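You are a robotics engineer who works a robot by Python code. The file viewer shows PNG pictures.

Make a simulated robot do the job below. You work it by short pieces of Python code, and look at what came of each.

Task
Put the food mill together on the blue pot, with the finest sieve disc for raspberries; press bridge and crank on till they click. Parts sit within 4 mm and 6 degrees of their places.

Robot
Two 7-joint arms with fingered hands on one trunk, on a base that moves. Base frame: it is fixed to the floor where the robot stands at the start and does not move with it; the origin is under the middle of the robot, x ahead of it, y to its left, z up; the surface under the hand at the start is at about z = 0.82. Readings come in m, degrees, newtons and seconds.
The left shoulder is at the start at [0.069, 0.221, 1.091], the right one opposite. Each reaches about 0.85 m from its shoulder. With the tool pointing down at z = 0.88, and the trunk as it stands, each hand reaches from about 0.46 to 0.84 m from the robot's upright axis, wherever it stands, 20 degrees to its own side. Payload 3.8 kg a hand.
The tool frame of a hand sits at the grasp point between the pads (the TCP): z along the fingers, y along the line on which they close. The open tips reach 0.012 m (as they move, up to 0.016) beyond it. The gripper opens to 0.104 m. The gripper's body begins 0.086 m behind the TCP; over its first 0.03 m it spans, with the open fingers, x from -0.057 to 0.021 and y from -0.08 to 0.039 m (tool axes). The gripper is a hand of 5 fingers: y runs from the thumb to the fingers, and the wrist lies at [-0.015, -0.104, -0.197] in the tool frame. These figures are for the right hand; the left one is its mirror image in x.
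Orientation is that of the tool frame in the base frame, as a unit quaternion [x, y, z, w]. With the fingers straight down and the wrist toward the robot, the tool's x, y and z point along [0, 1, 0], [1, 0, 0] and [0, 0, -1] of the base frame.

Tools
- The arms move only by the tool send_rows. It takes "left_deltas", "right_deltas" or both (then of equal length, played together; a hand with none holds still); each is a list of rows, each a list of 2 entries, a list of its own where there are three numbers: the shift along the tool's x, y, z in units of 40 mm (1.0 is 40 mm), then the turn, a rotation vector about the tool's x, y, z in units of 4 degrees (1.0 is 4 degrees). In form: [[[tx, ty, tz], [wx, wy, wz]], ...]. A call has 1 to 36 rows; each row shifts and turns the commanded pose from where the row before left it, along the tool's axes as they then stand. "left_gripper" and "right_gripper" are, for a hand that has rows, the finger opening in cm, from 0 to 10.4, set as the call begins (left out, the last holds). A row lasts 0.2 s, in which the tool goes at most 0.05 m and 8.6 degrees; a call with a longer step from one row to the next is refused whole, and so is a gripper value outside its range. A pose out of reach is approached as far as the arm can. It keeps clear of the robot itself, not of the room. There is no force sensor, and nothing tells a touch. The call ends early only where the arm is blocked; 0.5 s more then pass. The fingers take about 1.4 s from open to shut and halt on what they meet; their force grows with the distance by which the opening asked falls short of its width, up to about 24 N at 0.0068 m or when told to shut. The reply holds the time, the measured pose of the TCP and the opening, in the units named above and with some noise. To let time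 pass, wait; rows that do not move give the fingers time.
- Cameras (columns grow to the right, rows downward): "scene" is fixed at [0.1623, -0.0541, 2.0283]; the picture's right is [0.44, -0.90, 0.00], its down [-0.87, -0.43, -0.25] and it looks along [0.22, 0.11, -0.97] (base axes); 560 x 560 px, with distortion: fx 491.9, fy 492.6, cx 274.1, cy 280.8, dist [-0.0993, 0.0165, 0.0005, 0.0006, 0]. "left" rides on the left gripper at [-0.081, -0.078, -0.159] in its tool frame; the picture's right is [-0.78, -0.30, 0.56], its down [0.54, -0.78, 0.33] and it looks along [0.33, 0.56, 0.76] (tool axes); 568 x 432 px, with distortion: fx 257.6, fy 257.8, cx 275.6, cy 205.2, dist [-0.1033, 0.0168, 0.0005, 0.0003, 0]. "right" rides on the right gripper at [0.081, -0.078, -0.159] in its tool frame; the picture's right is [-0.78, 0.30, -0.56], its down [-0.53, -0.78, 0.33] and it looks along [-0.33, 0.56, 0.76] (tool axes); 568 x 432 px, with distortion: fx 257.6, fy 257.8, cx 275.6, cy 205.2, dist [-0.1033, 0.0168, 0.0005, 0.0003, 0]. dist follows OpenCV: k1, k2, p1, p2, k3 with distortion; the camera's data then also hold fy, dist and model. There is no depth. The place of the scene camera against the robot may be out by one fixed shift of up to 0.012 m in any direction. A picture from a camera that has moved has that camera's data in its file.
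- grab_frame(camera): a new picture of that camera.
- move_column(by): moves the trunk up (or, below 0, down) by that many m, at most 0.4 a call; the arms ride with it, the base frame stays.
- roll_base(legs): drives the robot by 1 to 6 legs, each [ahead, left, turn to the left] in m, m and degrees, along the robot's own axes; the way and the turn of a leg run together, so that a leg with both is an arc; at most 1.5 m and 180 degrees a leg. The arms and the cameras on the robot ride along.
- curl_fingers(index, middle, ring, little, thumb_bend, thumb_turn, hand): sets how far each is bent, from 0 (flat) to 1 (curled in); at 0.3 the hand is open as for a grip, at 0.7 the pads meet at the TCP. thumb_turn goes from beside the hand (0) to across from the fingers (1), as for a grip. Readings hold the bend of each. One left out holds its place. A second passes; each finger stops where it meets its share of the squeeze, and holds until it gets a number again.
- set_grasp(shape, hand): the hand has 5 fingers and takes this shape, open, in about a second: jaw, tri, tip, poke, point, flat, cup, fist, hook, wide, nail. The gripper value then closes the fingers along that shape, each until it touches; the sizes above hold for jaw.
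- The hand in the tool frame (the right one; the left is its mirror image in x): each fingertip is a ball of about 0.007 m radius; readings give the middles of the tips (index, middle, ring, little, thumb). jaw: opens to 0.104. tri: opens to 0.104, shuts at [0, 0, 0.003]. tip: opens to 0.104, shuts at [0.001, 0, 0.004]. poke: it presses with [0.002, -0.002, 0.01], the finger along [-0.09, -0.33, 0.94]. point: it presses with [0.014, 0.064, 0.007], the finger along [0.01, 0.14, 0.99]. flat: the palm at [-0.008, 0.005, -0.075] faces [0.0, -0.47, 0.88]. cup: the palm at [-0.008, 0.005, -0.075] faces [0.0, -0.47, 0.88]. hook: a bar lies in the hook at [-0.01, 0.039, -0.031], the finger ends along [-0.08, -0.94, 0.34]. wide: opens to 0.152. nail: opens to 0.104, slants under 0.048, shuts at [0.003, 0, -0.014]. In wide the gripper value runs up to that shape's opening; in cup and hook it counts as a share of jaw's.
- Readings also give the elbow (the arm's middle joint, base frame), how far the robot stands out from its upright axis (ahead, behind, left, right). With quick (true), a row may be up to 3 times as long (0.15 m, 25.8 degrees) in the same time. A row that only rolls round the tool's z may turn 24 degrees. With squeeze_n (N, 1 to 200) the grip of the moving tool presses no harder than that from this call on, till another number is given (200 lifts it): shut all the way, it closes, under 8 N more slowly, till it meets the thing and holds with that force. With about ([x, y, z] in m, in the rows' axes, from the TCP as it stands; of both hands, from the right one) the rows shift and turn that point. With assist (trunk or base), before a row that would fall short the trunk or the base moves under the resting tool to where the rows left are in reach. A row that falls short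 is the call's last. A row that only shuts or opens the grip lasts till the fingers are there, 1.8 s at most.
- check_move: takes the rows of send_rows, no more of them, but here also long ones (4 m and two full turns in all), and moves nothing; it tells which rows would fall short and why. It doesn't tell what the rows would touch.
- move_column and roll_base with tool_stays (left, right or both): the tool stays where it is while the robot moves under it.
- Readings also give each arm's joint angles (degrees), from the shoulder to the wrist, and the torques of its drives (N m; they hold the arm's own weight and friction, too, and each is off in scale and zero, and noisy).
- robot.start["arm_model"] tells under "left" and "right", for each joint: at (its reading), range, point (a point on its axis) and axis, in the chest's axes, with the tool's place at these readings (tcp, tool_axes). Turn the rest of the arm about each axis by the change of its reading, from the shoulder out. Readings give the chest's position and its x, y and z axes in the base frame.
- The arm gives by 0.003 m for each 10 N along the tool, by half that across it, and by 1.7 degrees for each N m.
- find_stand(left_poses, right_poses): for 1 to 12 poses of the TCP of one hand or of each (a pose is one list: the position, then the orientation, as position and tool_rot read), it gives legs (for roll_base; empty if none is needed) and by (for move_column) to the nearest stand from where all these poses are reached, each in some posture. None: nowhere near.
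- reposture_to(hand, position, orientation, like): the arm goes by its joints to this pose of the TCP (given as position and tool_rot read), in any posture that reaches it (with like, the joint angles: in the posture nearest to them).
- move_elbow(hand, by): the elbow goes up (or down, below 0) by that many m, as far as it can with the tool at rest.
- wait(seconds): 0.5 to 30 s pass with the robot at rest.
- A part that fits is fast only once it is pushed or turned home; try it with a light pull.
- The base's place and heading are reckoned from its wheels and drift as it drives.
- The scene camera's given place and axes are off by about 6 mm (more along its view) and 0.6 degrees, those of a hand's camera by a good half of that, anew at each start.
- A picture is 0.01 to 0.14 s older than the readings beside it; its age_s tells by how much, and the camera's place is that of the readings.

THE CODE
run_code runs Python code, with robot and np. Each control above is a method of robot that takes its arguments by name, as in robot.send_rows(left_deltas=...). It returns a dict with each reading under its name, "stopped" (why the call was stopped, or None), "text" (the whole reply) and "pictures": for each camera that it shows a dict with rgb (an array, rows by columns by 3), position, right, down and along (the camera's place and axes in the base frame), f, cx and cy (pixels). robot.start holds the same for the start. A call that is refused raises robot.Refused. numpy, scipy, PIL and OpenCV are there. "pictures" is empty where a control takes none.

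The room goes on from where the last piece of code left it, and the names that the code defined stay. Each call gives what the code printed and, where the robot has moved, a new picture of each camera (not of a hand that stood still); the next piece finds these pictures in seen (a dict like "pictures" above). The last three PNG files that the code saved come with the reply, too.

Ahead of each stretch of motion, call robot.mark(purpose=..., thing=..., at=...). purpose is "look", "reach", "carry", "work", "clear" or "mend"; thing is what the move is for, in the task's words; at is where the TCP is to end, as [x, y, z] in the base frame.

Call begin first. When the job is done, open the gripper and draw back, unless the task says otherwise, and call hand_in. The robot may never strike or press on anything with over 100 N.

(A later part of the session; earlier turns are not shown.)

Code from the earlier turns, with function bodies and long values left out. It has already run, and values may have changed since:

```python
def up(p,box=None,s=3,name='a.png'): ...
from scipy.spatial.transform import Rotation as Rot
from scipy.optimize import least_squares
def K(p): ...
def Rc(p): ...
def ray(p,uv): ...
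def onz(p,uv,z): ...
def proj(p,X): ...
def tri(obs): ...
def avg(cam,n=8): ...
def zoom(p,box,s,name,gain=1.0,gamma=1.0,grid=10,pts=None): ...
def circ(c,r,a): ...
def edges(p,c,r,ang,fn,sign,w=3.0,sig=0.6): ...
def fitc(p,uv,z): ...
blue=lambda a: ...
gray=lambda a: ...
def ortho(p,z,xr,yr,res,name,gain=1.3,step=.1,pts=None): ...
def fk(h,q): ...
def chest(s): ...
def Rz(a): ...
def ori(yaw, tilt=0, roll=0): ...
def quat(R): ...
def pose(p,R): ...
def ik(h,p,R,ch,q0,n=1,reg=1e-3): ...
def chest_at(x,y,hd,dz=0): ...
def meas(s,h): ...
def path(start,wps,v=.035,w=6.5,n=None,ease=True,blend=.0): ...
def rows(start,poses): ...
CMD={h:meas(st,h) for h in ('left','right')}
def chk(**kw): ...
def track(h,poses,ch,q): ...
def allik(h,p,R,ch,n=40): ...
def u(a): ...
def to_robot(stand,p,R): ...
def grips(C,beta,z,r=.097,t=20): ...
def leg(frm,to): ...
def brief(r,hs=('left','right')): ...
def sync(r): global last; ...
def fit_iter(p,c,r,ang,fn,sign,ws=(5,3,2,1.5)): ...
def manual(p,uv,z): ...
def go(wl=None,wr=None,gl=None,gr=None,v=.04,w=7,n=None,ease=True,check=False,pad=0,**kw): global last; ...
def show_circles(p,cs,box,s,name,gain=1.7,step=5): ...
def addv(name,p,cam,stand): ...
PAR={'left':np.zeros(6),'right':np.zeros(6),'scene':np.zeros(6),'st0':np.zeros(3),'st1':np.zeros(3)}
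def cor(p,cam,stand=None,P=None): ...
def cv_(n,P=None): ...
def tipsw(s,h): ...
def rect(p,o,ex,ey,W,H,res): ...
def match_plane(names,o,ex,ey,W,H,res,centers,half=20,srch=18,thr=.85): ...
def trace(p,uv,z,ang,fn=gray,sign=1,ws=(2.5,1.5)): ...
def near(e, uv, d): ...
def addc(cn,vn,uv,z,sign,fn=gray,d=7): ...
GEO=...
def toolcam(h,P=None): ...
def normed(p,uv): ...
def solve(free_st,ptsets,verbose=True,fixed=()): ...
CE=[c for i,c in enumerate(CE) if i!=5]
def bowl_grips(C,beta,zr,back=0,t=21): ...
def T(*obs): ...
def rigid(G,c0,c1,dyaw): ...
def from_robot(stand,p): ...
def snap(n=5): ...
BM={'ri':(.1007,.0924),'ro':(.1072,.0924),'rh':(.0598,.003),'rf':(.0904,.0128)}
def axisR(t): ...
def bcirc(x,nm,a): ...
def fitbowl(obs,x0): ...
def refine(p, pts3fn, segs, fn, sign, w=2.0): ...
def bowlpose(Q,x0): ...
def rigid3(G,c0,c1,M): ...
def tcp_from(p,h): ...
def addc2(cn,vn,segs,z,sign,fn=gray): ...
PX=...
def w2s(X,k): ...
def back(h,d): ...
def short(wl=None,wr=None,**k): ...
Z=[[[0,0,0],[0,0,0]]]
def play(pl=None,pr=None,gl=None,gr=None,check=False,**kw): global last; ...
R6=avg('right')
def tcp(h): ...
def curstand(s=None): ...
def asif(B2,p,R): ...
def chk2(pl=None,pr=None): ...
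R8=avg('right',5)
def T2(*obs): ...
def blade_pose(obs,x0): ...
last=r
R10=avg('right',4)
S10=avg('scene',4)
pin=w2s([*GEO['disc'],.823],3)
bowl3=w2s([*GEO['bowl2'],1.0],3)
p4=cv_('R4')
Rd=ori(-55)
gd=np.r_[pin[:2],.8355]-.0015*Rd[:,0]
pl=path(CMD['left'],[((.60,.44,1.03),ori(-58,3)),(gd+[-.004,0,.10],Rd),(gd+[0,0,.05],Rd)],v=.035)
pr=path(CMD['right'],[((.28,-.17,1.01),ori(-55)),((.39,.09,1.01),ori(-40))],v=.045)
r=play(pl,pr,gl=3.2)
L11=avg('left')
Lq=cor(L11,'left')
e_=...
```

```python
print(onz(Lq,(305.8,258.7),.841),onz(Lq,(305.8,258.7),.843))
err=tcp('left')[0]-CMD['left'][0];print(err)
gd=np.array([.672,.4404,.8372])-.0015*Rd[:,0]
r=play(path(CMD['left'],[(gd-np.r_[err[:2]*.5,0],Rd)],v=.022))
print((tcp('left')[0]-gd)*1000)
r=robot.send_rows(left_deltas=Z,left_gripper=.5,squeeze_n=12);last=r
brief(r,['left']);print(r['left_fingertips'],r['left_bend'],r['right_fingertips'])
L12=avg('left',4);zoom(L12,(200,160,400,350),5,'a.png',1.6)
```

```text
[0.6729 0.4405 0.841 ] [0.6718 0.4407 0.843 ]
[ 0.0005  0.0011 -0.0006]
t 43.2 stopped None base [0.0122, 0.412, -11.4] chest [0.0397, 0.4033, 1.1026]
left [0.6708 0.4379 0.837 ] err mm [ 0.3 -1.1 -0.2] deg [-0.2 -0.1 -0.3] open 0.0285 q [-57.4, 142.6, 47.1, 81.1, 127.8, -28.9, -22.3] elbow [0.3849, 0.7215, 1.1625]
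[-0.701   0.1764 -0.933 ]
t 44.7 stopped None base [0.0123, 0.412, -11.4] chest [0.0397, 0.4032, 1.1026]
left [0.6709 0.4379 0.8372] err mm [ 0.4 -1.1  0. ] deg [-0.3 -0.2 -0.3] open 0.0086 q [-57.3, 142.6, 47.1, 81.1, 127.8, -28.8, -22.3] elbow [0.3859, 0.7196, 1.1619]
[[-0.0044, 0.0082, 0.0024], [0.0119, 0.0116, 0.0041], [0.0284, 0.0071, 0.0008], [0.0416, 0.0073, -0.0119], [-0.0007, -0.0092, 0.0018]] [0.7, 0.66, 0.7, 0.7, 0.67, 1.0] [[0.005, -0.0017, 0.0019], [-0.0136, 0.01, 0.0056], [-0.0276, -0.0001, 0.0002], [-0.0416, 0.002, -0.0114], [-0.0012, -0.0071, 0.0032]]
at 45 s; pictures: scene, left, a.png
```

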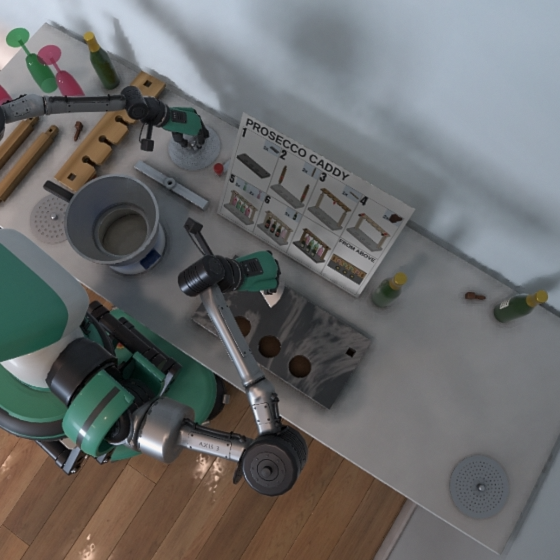

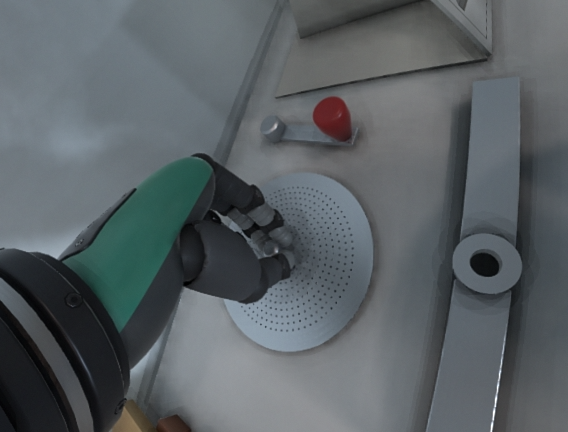

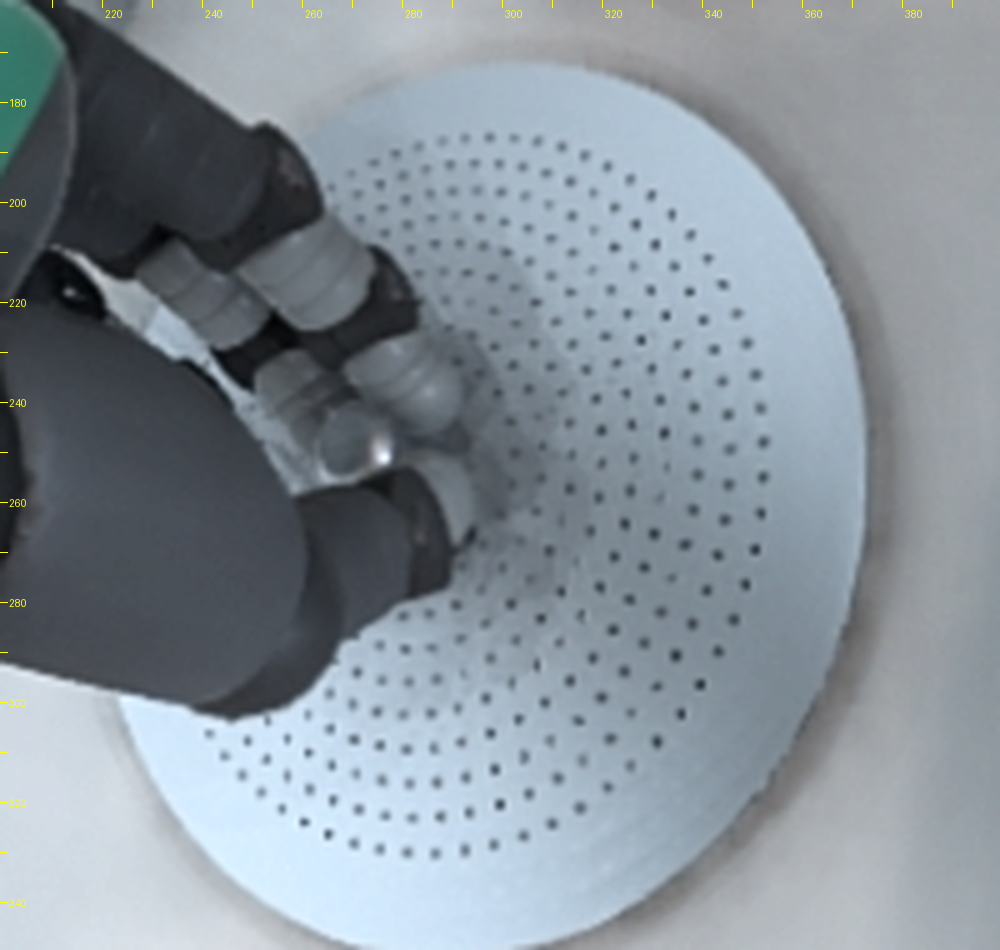

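```python
robot.mark(purpose='carry',thing='finest sieve disc',at=[.363,.4445,.927])
p0=CMD['left'][0]
r=play([(p0+[0,0,z],Rd) for z in (.006,.016,.03,.045)]);print(r['left_fingertips'],r['left_bend'])
def fitcircle3(obs,r,x0):
    BM['c']=(r,0.)
    return fitbowl([(p,'c',uv) for p,uv in obs],x0)
L13=avg('left',4);Lq=cor(L13,'left')
zoom(L13,(200,160,400,370),5,'a.png',1.6)
```

```text
t 46.0 stopped None base [0.0122, 0.412, -11.4] chest [0.0396, 0.4034, 1.1026]
left [0.6707 0.4384 0.8819] err mm [ 0.2 -0.6 -0.3] deg [-0.3 -0.2 -0.3] open 0.0063 q [-52.4, 141.4, 48.1, 82.2, 128.1, -33.6, -20.8] elbow [0.3789, 0.7272, 1.1823]
[[-0.0044, 0.0082, 0.0024], [0.0124, 0.0115, 0.0039], [0.0281, 0.0048, -0.0002], [0.0414, 0.0061, -0.0121], [-0.0007, -0.0092, 0.0018]] [0.7, 0.66, 0.71, 0.71, 0.68, 1.0]
at 46 s; pictures: scene, left, a.png
```

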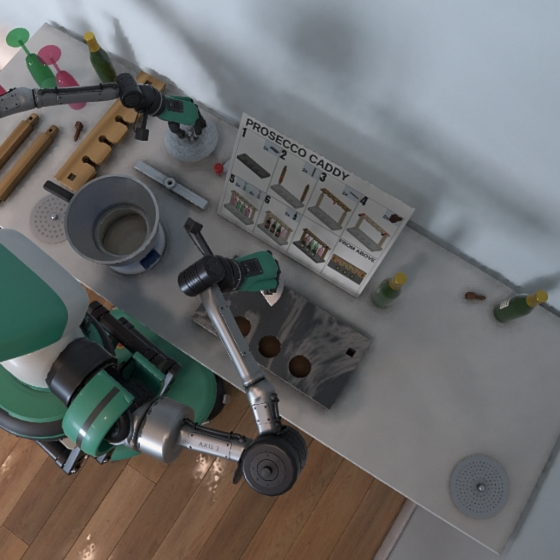

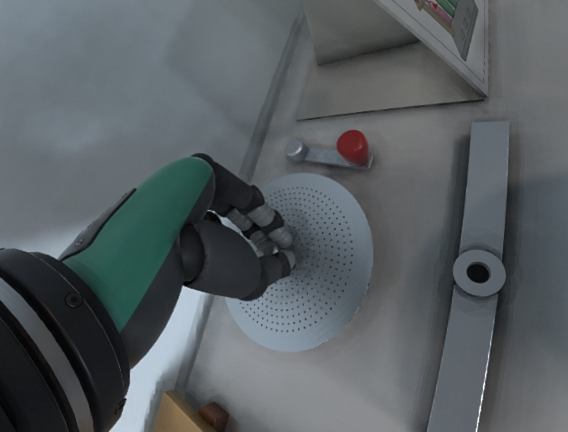

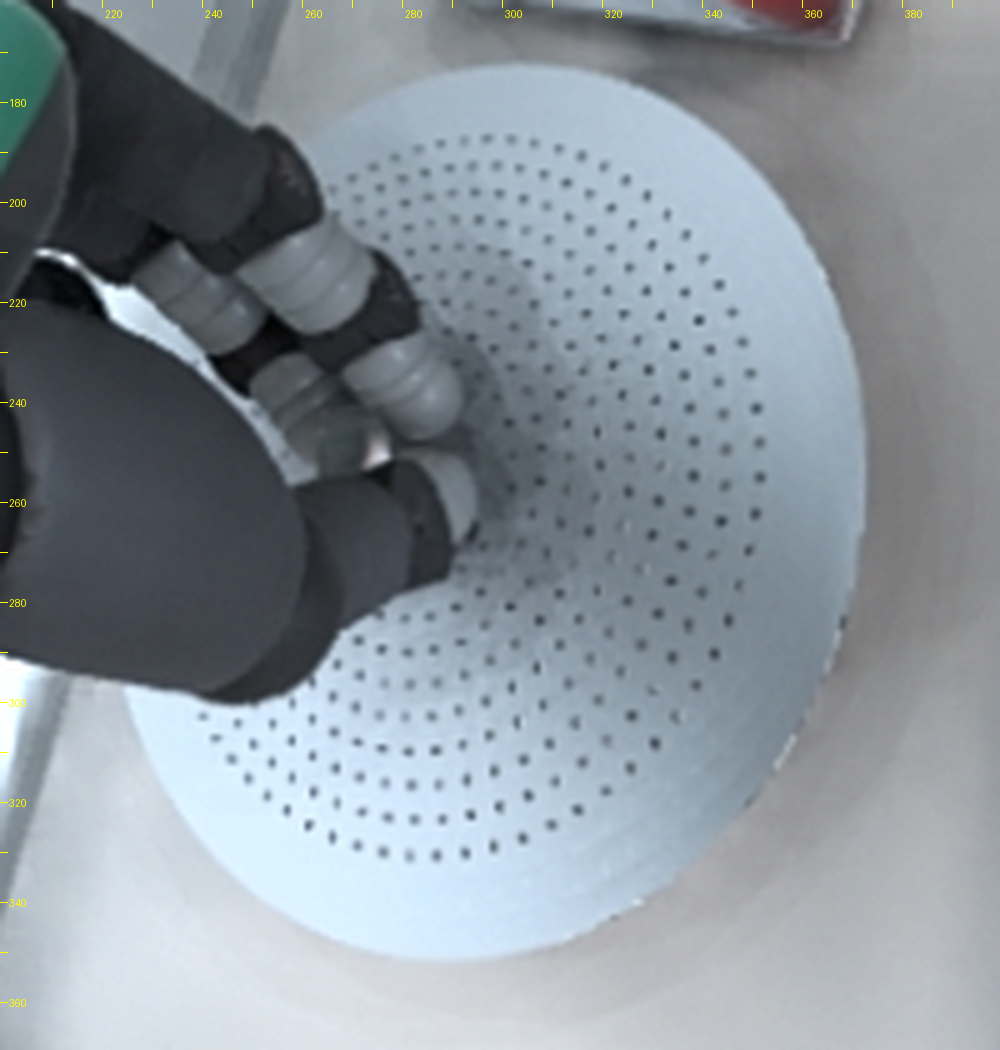

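```python
DSEG=[[(266,184),(285,174.5),(305,172),(330,179),(352,197),(367,223),(373,255),(367,290),(348,322),(320,344),(290,351.5),(260,345),(238,327),(227,305)]]
def discpose(Lq,x0):
    x,e=fitcircle3([(Lq,np.vstack(DSEG))],.0704,x0)
    for w in (3,1.5):
        uv=refine(Lq,lambda a:bcirc(x,'c',a),DSEG,blue,-1,w);x,e=fitcircle3([(Lq,uv)],.0704,x)
    return x,e
p,R=tcp('left');xd,e=discpose(Lq,np.r_[p-[0,0,.013],0,0]);print(xd,np.degrees(xd[3:]),e,R.T@(xd[:3]-p))
x12,e=discpose(cor(L12,'left'),np.r_[.672,.44,.823,0,0]);print(x12,np.degrees(x12[3:]),e)
dt=R.T@(xd[:3]-p);dn=R.T@axisR(xd[3:])[:,2]
def align(a,b):
    v=np.cross(a,b);return Rot.from_rotvec(v/np.linalg.norm(v)*np.arctan2(np.linalg.norm(v),a@b)).as_matrix()
def place(off,nrm,c,yaw):
    R=ori(yaw);R=align(R@nrm,np.array([0,0,1.]))@R;return np.array(c)-R@off,R
for yaw in (-80,-95):
    wl=[((.64,.44,1.02),ori(-60)),((.55,.442,1.05),ori(-70)),place(dt,dn,[bowl3[0]+.02,bowl3[1],1.03],yaw),place(dt,dn,[*bowl3[:2],.99],yaw),place(dt,dn,[*bowl3[:2],.945],yaw)]
    pl=path(CMD['left'],wl,v=.04);play(pl+path(pl[-1],[place(dt,dn,[*bowl3[:2],.91],yaw)]),check=True)
```

```text
[ 0.675   0.4383  0.8686 -0.0062  0.0151] [-0.3576  0.8631] 0.22861659831961204 [0.0036 0.0031 0.0127]
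[ 0.6748  0.4387  0.8243  0.0031 -0.0089] [ 0.1761 -0.5119] 0.20738483949458628
15 left hand would fall short: row 14, 15 (row 14: joint 4 at its end (1 is at the shoulder); short by 0.017 m and 0.0 degrees; the last pose is in reach with the trunk moved by 0.05 m; with assist the robot looks for a place from which the rows are in reach)
left fingertips at the last pose, as now bent (base frame): [[0.356, 0.437, 0.92], [0.373, 0.436, 0.919], [0.388, 0.446, 0.923], [0.402, 0.447, 0.936], [0.357, 0.455, 0.921]]
15 every row is in reach
left fingertips at the last pose, as now bent (base frame): [[0.354, 0.439, 0.92], [0.371, 0.434, 0.919], [0.388, 0.439, 0.923], [0.401, 0.436, 0.935], [0.36, 0.456, 0.921]]
at 46 s; pictures: scene
```

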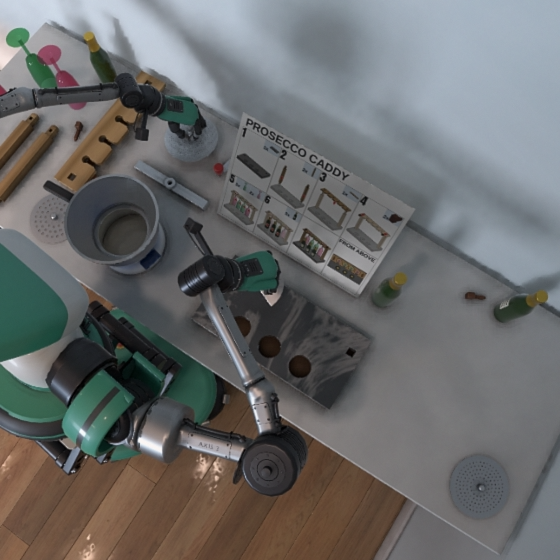

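```python
r=play(pl);print(r['left_fingertips'],r['right_fingertips'])
L14=avg('left',5);Lq=cor(L14,'left');p,R=tcp('left')
xd,e=discpose(Lq,np.r_[p+R@dt,0,0]);print(xd,np.degrees(xd[3:]),e,R.T@(xd[:3]-p))
x0=np.r_[bowl3[:2],.9078,0,0]
zoom(Lq,(150,60,480,432),3,'a.png',1.6,pts=np.vstack([proj(Lq,bcirc(x0,nm,np.arange(0,360,4.))) for nm in ('ri','ro')]))
```

```text
t 49.3 stopped None base [0.0123, 0.412, -11.4] chest [0.0394, 0.4034, 1.1031]
left [0.3602 0.4486 0.9576] err mm [ 0.5  0.7 -0. ] deg [0.  0.2 0.1] open 0.0055 q [-28.8, 108.0, 52.0, 139.6, 122.2, -51.5, -27.5] elbow [0.2624, 0.8584, 1.1688]
[[-0.0059, 0.0087, 0.0047], [0.0119, 0.0111, 0.0053], [0.0283, 0.0044, 0.0], [0.0419, 0.0064, -0.0119], [-0.0003, -0.0121, 0.0035]] [[0.005, -0.0017, 0.0019], [-0.0149, 0.009, 0.0059], [-0.0276, -0.0001, 0.0002], [-0.0416, 0.002, -0.0114], [-0.0008, -0.0057, 0.0029]]
[ 0.3635  0.4477  0.9445  0.0215 -0.0091] [ 1.2329 -0.5216] 0.3758416190213992 [0.0039 0.0008 0.0142]
at 49 s; pictures: scene, left, a.png
```

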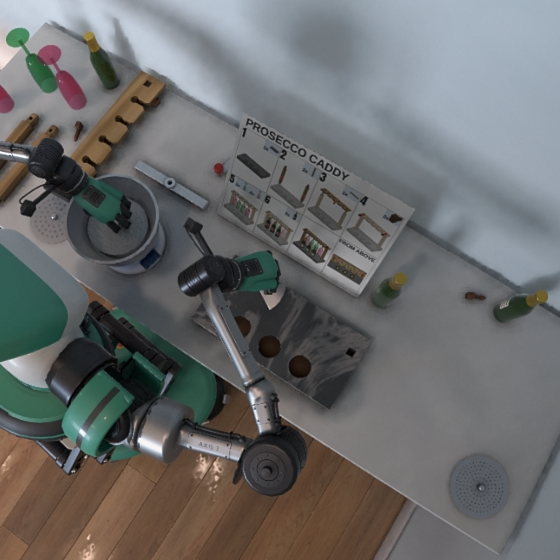

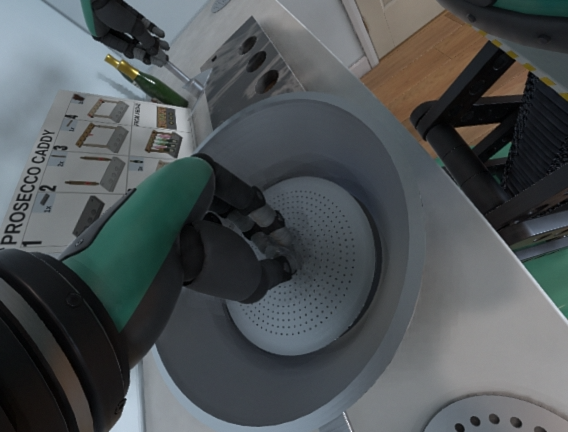

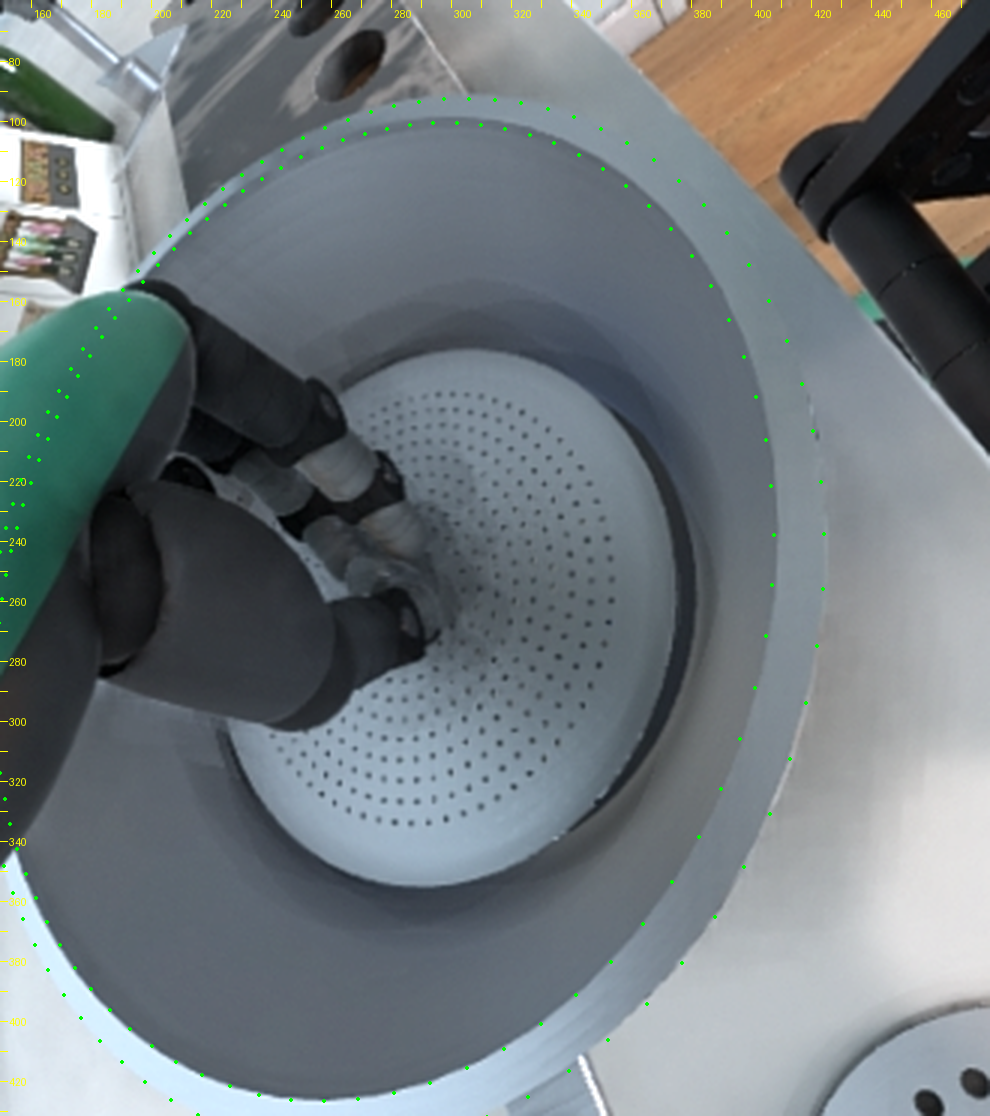

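```python
RSEG=[[(215,129),(250,108),(290,99),(330,104),(365,127),(390,165),(404,215),(403,270),(386,325),(355,378),(315,412),(265,426.5),(215,420),(178,395),(156,360)]]
def rimfit(p,segs,z=1.0002):
    e=trace(p,np.vstack(segs),z,np.arange(0,360,3.),gray,1);e=np.vstack([near(e,s,4) for s in segs])
    f=lambda x:np.hypot(*(onz(p,e,x[2])[:,:2]-x[:2]).T)-.1007
    s=least_squares(f,[*bowl3[:2],z],loss='soft_l1',f_scale=.0003,x_scale=.001);return s.x,np.median(np.abs(s.fun)),e
c,m,e=rimfit(Lq,RSEG);print(c,m,fitc(Lq,e,1.0002))
addv('L14',L14,'left',3);CE.append(('ri2','L14',e))
tgt=np.r_[(c[:2]+bowl3[:2])/2,.9135]
w=rigid3({'left':CMD['left']},xd[:3],tgt,axisR(xd[3:]*.6).T)['left']
wm=(w[0]+[0,0,.016],w[1])
r=play([wm,(w[0]+[0,0,.006],w[1]),w]);print(r['left_fingertips'])
L15=avg('left',4);Lq=cor(L15,'left');p,R=tcp('left');print((p-w[0])*1000)
xd2,e=discpose(Lq,np.r_[tgt,0,0]);print(xd2,np.degrees(xd2[3:]),e,R.T@(xd2[:3]-p))
zoom(Lq,(200,150,410,380),4.5,'a.png',2)
```

```text
[0.3639 0.4447 1.0034] 0.0003415266205626516 (array([0.3662, 0.4421, 0.1036]), np.float64(0.00036032233734655666))
t 50.4 stopped None base [0.0122, 0.412, -11.4] chest [0.0391, 0.4034, 1.1031]
left [0.3605 0.4449 0.9281] err mm [ 0.8 -0.1  1.5] deg [ 0.1 -0.   0.1] open 0.0056 q [-32.0, 108.6, 48.5, 140.3, 117.8, -46.5, -28.2] elbow [0.2684, 0.8574, 1.1625]
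[[-0.0059, 0.0087, 0.0047], [0.0107, 0.0112, 0.0043], [0.0283, 0.0044, 0.0], [0.0419, 0.0064, -0.0119], [-0.0006, -0.0119, 0.0027]]
[0.1124 0.388  0.425 ]
[ 0.365   0.4426  0.9168 -0.0482  0.0684] [-2.7635  3.9212] 0.6426356285935044 [0.0053 0.0021 0.0104]
at 50 s; pictures: scene, left, a.png
```

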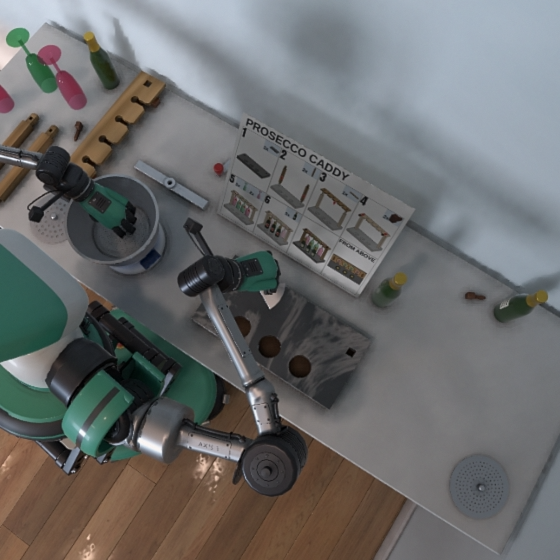

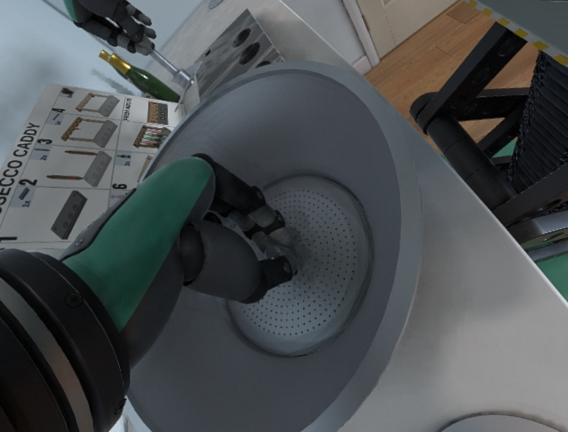

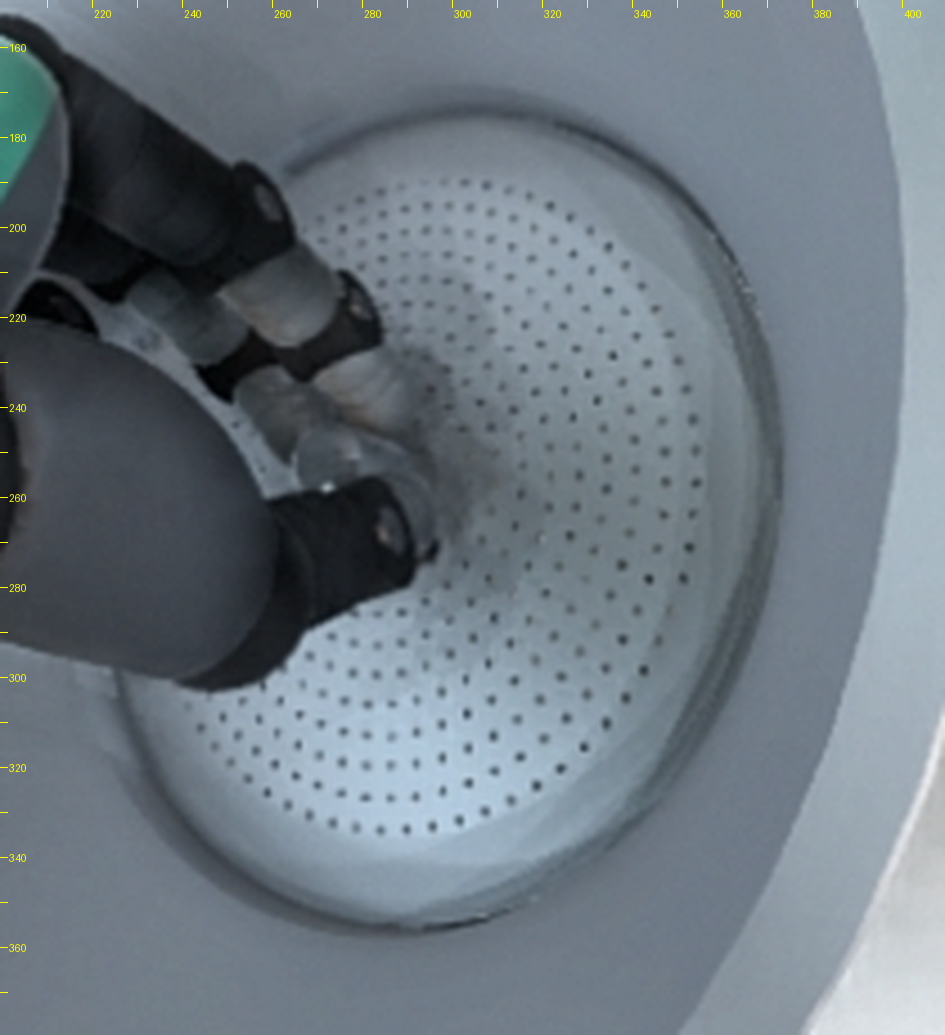

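```python
robot.mark(purpose='clear',thing='finest sieve disc',at=[.56,.55,1.06])
r=robot.send_rows(left_deltas=Z,left_gripper=2.6);last=r
p0,R0_=CMD['left']
pl=path(CMD['left'],[(p0+[0,0,.035],R0_),(p0+[.015,.01,.115],ori(-95)),((.47,.50,1.07),ori(-96)),((.56,.55,1.06),ori(-96))],v=.04)
r=play(pl);print(r['right_fingertips'])
L16=avg('left');R16=avg('right');S16=avg('scene',5);Lq=cor(L16,'left')
uv=proj(Lq,[*bowl3[:2],.92]);print(uv);b=(int(uv[0])-90,int(uv[1])-90,min(568,int(uv[0])+90),int(uv[1])+90)
zoom(Lq,b,5.5,'a.png',1.8,pts=np.vstack([proj(Lq,circ((*bowl3[:2],.9145),.0704,np.radians(np.arange(0,360,5.)))),proj(Lq,[[*bowl3[:2],.9315]])]))
zoom(R16,(135,190,330,360),5,'b.png',2)
zoom(S16,(60,165,175,285),8,'c.png',1.5,pts=np.vstack([proj(cv_('S10'),circ((*GEO['bowl2'],.9145),.0704,np.radians(np.arange(0,360,5.)))),proj(cv_('S10'),[[*GEO['bowl2'],.9315]])]))
```

```text
t 54.6 stopped None base [0.0122, 0.412, -11.4] chest [0.0421, 0.4025, 1.1008]
left [0.56   0.5487 1.0611] err mm [ 0.  -1.3  1.1] deg [ 0.1 -0.   0. ] open 0.0267 q [-35.2, 121.6, 59.0, 86.6, 142.8, -79.8, -61.1] elbow [0.3062, 0.8164, 1.2018]
[[0.005, -0.0017, 0.0019], [-0.0121, 0.011, 0.0071], [-0.0276, -0.0001, 0.0002], [-0.0416, 0.002, -0.0114], [-0.0016, -0.0064, 0.0029]]
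[425.7461 110.5963]
at 55 s; pictures: scene, left, a.png, b.png, c.png
```

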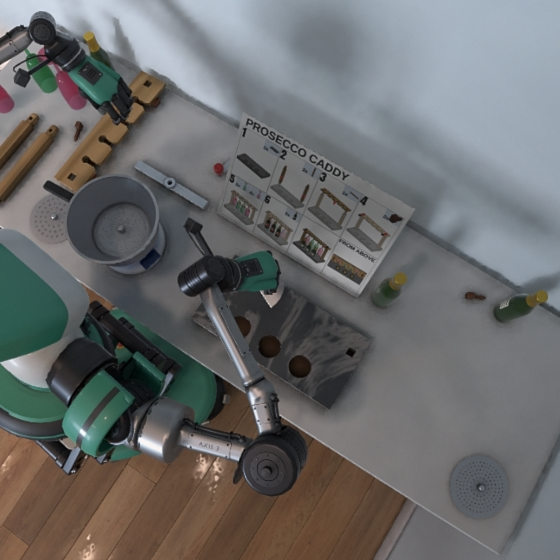

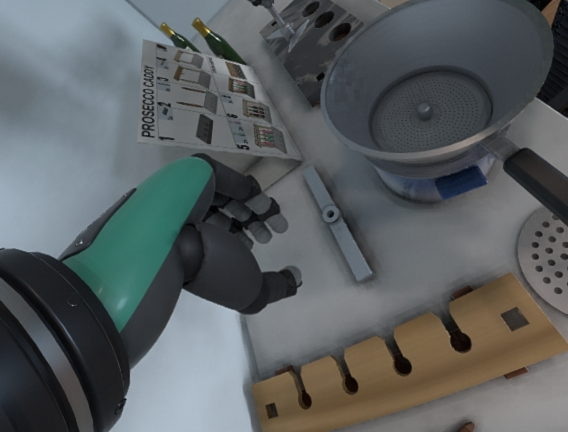

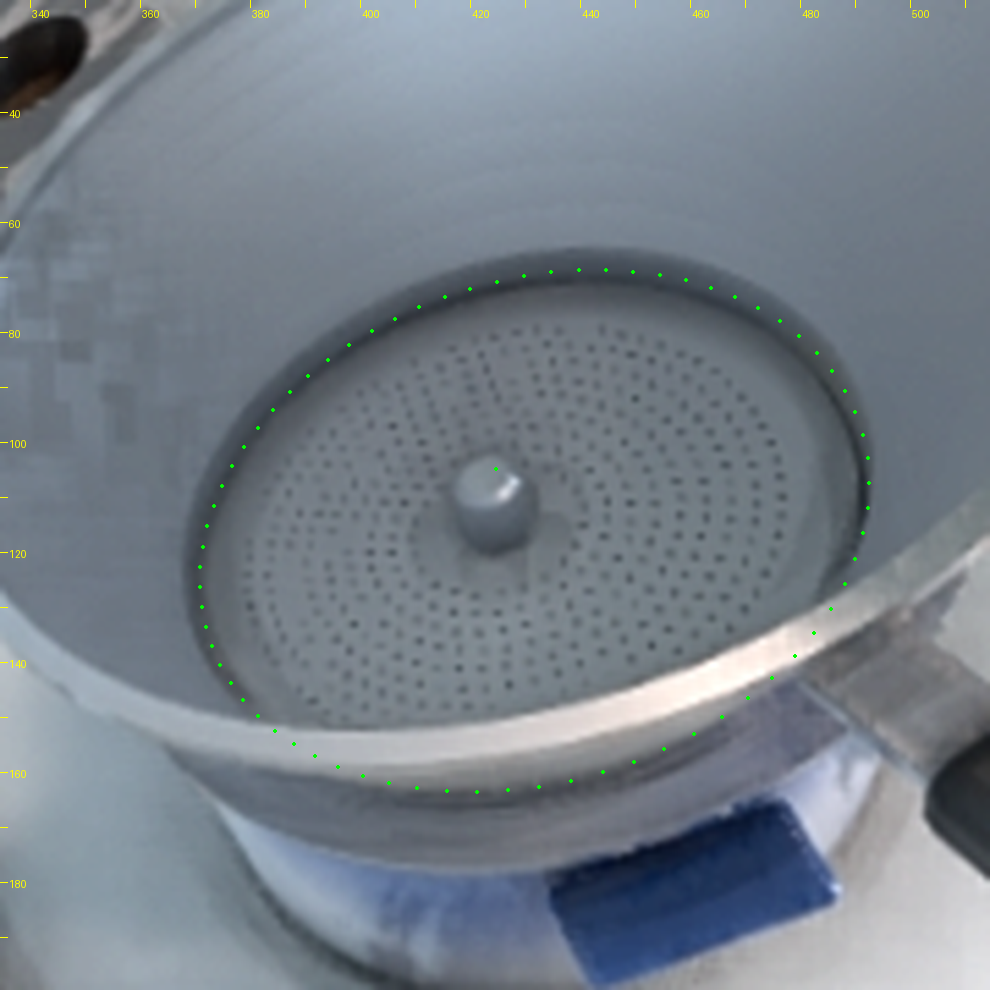

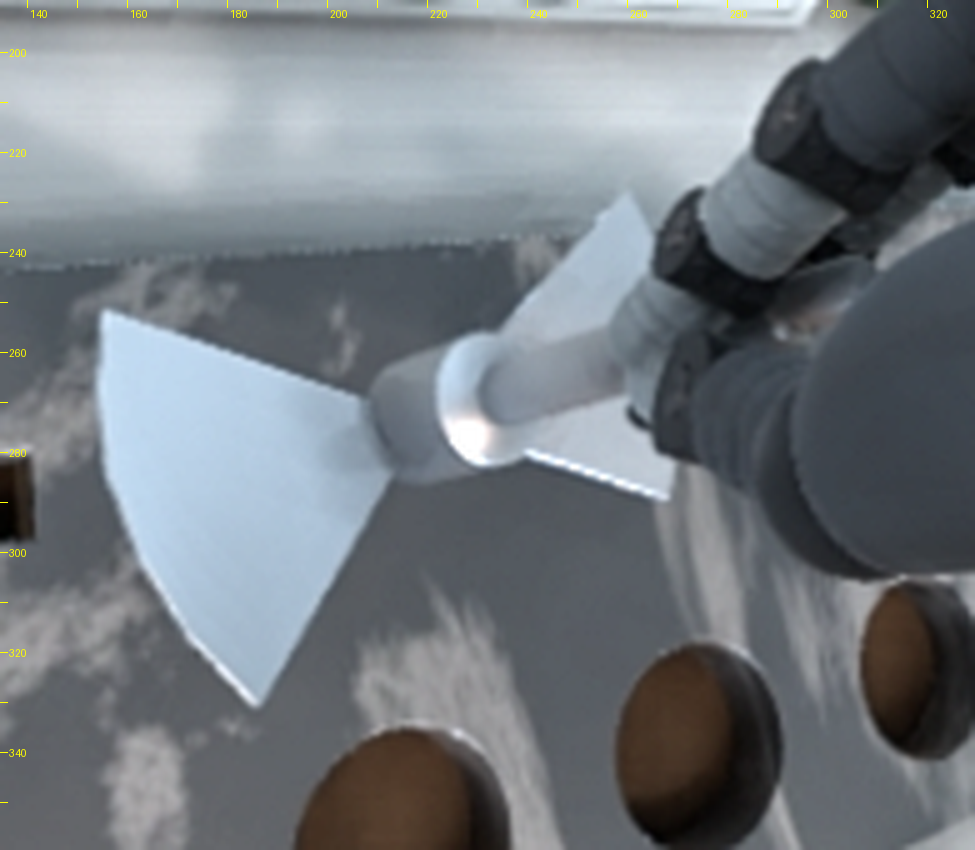

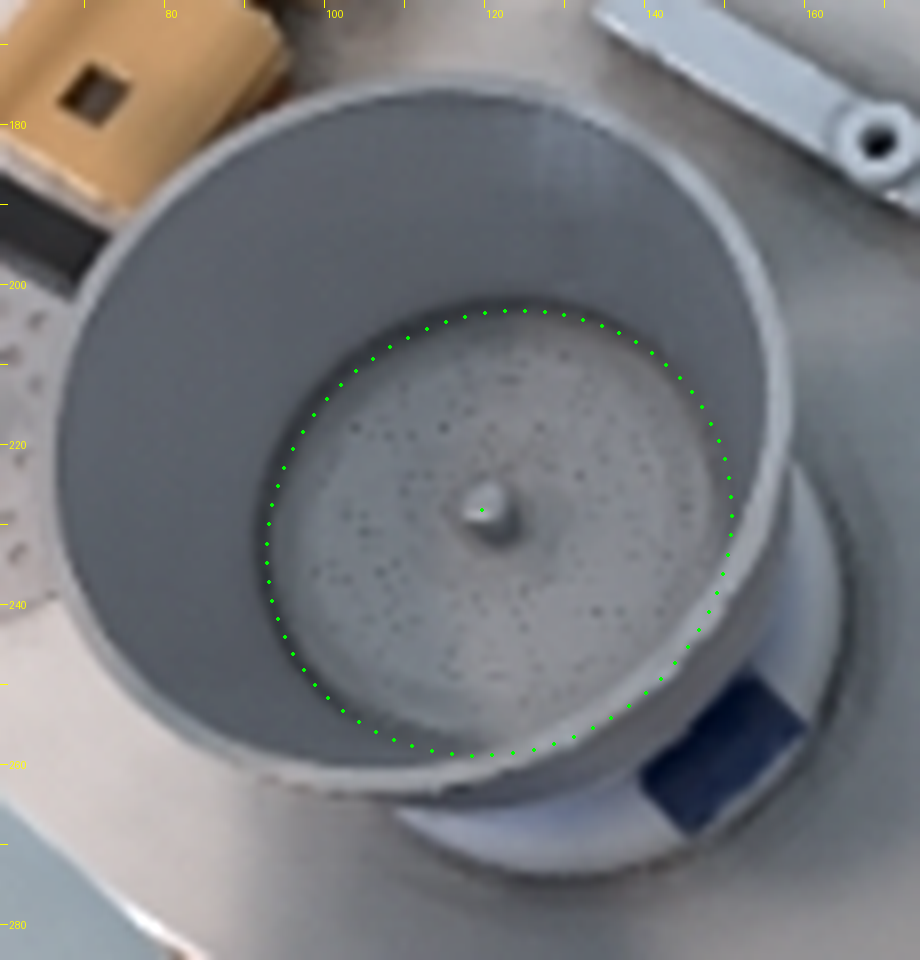

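```python
def s2w(X_,k):
    s=PAR['st%d'%k];return Rot.from_rotvec([0,0,s[2]]).as_matrix()@np.array(X_)+[s[0],s[1],0]
def scene3(p):
    q=cor(p,'scene');s=PAR['st3'];M=Rot.from_rotvec([0,0,-s[2]]).as_matrix();q['position']=M@(q['position']-[s[0],s[1],0]);q['right'],q['down'],q['along']=(M@Rc(q)).T;return q
Sq=scene3(S16)
print('pin top',tri([(Lq,(423.3,107)),(Sq,(120.1,227.4))]),[onz(Lq,(423.3,107),z) for z in (.927,.93)])
c,m,e=rimfit(Lq,[[(330,78),(345,45),(372,18),(400,4)],[(548,30),(540,70),(515,105),(480,133),(440,149),(400,153),(360,146),(335,127),(326,105)]]);print('rim L',c,m)
segS=[[(70,205),(80,190),(100,177.5),(120,175.3),(140,183),(152,198),(155.5,218),(150,237),(135,254),(110,260),(88,255),(72,241),(67,222),(70,205)]]
for S_ in (S10,S16): q=scene3(S_);c,m,e=rimfit(q,segS);print('rim S',fitc(q,e,1.0002))
# blade model from all right-hand pictures
OB=[(cor(R6,'right'),dict(A=(154.5,262),B=(171.3,326),C=(247.5,241.5),hub=(215.5,278.3),tip=(254.3,267.3),step=(246.5,269.8))),
    (cor(R8,'right'),dict(A=(164,240.7),B=(177,319),D=(270,302.5),hub=(235,270.3),step=(293,251))),
    (cor(R10,'right'),dict(A=(151,292.5),B=(216.3,346.5),C=(235,209),hub=(230.8,269.8),step=(293,254))),
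    (cor(R16,'right'),dict(A=(155,251.5),B=(186,331),C=(260,227.5),D=(268,289.5),hub=(233,269)))]
def bmodel(m):
    a=m[0]*u(84.3);b=m[0]*u(m[1])
    return {'A':a+[0,0,m[2]],'D':-a+[0,0,m[2]],'B':b+[0,0,m[3]],'C':-b+[0,0,m[3]],'hub':np.array([0,0,m[4]]),'step':np.array([0,0,m[5]]),'tip':np.array([0,0,m[6]])}
def fb(x):
    Mo=bmodel(x[:7]);out=[]
    for i,(p,d) in enumerate(OB):
        y=x[7+6*i:13+6*i]
        for k,uv in d.items(): out.append((proj(p,y[:3]+Rot.from_rotvec(y[3:]).apply(Mo[k]))-uv)/(1.2 if k=='step' else .5))
    y=x[7:13];out.append(np.r_[(y[2]-.8207)/.0005,y[3]/.002,y[4]/.002,(x[6]-.113)/.001,(x[0]-.0645)/.001])
    for p,d in [(cv_('S'),dict(A=(414.3,265.3),B=(417.5,289.7),C=(459,264.5),D=(458.3,292))),(cv_('R1'),dict(B=(175,170),C=(208.7,126.3),D=(220.5,156.3)))]:
        r_=np.array([proj(p,s2w(y[:3]+Rot.from_rotvec(y[3:]).apply(Mo[k]),2))-uv for k,uv in d.items()]);out.append((r_-r_.mean(0)).ravel()/.6)
    return np.concatenate(out)
x0=np.r_[.0645,146,.003,.0145,.03,.1,.113, .6272,-.2877,.82,0,0,0, .5806,-.3107,.9354,.13,.086,-.24, .145,-.33,.937,.1,0,-.3, .39,.09,.926,.1,0,-.4]
s=least_squares(fb,x0,x_scale=np.r_[.001,1,[.001]*5,([.001]*3+[.01]*3)*4]);print(s.x[:7],np.abs(s.fun).max())
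BLD=bmodel(s.x[:7]);y=s.x[-6:]
p,R=tcp('right');bo=R.T@(y[:3]-p);bn=R.T@Rot.from_rotvec(y[3:]).apply([0,0,1]);print(y,bo,bn,bo+bn*.08)
```

```text
pin top (array([0.3655, 0.445 , 0.9306]), [array([ 0.2, -0.1]), array([ 0.1, -0. ])]) [array([0.3642, 0.4426, 0.927 ]), array([0.3655, 0.4446, 0.93  ])]
rim L [0.3645 0.4461 1.0007] 0.00048325057828360607
rim S (array([0.3632, 0.4448, 0.1007]), np.float64(0.00020905059745860571))
rim S (array([0.3631, 0.4447, 0.1008]), np.float64(0.0001901939492041857))
[  0.0634 146.6813   0.0039   0.0211   0.0266   0.0993   0.1125] 2.0021833512462055
[ 0.3899  0.0992  0.9274  0.1883  0.0548 -0.3932] [ 0.0059 -0.0061  0.0825] [-0.1385  0.1346 -0.9812] [-0.0052  0.0046  0.004 ]
at 55 s; pictures: none, as the robot has not moved
```

```python
pin2=np.array([.365,.445,.9306])
for yaw in (-30,-45,-60):
    wr=[place(bo,bn,[.385,.17,1.0],yaw),place(bo,bn,[.375,.29,1.035],yaw),place(bo,bn,[.367,.425,1.025],yaw),place(bo,bn,[*pin2[:2],.985],yaw),place(bo,bn,[*pin2[:2],.943],yaw)]
    pr=path(CMD['right'],wr,v=.035);print(yaw);play(None,pr+path(pr[-1],[place(bo,bn,[*pin2[:2],.911],yaw)]),check=True)
```

```text
-30
16 every row is in reach
right fingertips at the last pose, as now bent (base frame): [[0.364, 0.458, 0.99], [0.366, 0.435, 0.99], [0.349, 0.429, 0.997], [0.343, 0.418, 1.011], [0.357, 0.453, 0.99]]
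-45
16 every row is in reach
right fingertips at the last pose, as now bent (base frame): [[0.367, 0.457, 0.99], [0.363, 0.435, 0.99], [0.345, 0.434, 0.997], [0.336, 0.425, 1.011], [0.359, 0.455, 0.99]]
-60
16 right hand would fall short: row 13 (row 13: the arm would meet the robot's body; short by 0.009 m and 0.0 degrees; another posture of the arm reaches the last pose; with assist the robot looks for a place from which the rows are in reach)
right fingertips at the last pose, as now bent (base frame): [[0.37, 0.456, 0.99], [0.361, 0.436, 0.99], [0.342, 0.439, 0.997], [0.332, 0.433, 1.011], [0.362, 0.456, 0.99]]
at 55 s; pictures: scene
```

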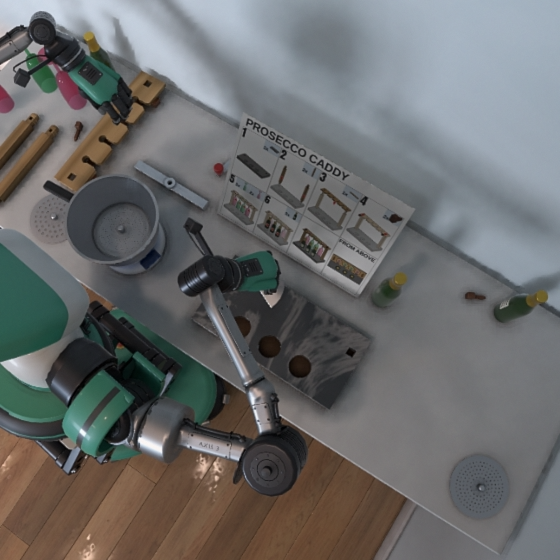

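```python
yaw=-35
wr=[place(bo,bn,[.385,.17,1.0],yaw),place(bo,bn,[.375,.29,1.035],yaw),place(bo,bn,[.367,.425,1.025],yaw),place(bo,bn,[*pin2[:2],.985],yaw),place(bo,bn,[*pin2[:2],.943],yaw)]
robot.mark(purpose='carry',thing='food mill blade',at=[float(x) for x in place(bo,bn,[*pin2[:2],.913],yaw)[0]])
r=play(None,path(CMD['right'],wr,v=.035));print(r['right_fingertips'])
L17=avg('left');R17=avg('right');Lq=cor(L17,'left');Rq=cor(R17,'right')
axis_pts=[[*pin2[:2],z] for z in (.913,.9306,.943,.97,1.04,1.0555)]
zoom(Rq,(125,190,330,360),5,'a.png',2,pts=proj(Rq,axis_pts));zoom(Lq,(350,0,510,160),6,'b.png',2,pts=proj(Lq,axis_pts))
```

```text
t 58.8 stopped None base [0.0122, 0.412, -11.4] chest [0.0402, 0.4035, 1.1033]
right [0.3641 0.4536 1.0251] err mm [ 0.   1.  -0.5] deg [ 0.2  0.3 -0.1] open 0.0003 q [145.7, -10.2, -94.0, 101.4, -79.2, 105.2, -55.3] elbow [0.252, 0.2181, 1.2871]
[[0.005, -0.0017, 0.0019], [-0.0121, 0.011, 0.0071], [-0.0276, -0.0001, 0.0002], [-0.0416, 0.002, -0.0114], [-0.0016, -0.0064, 0.0029]]
at 59 s; pictures: scene, right, a.png, b.png
```

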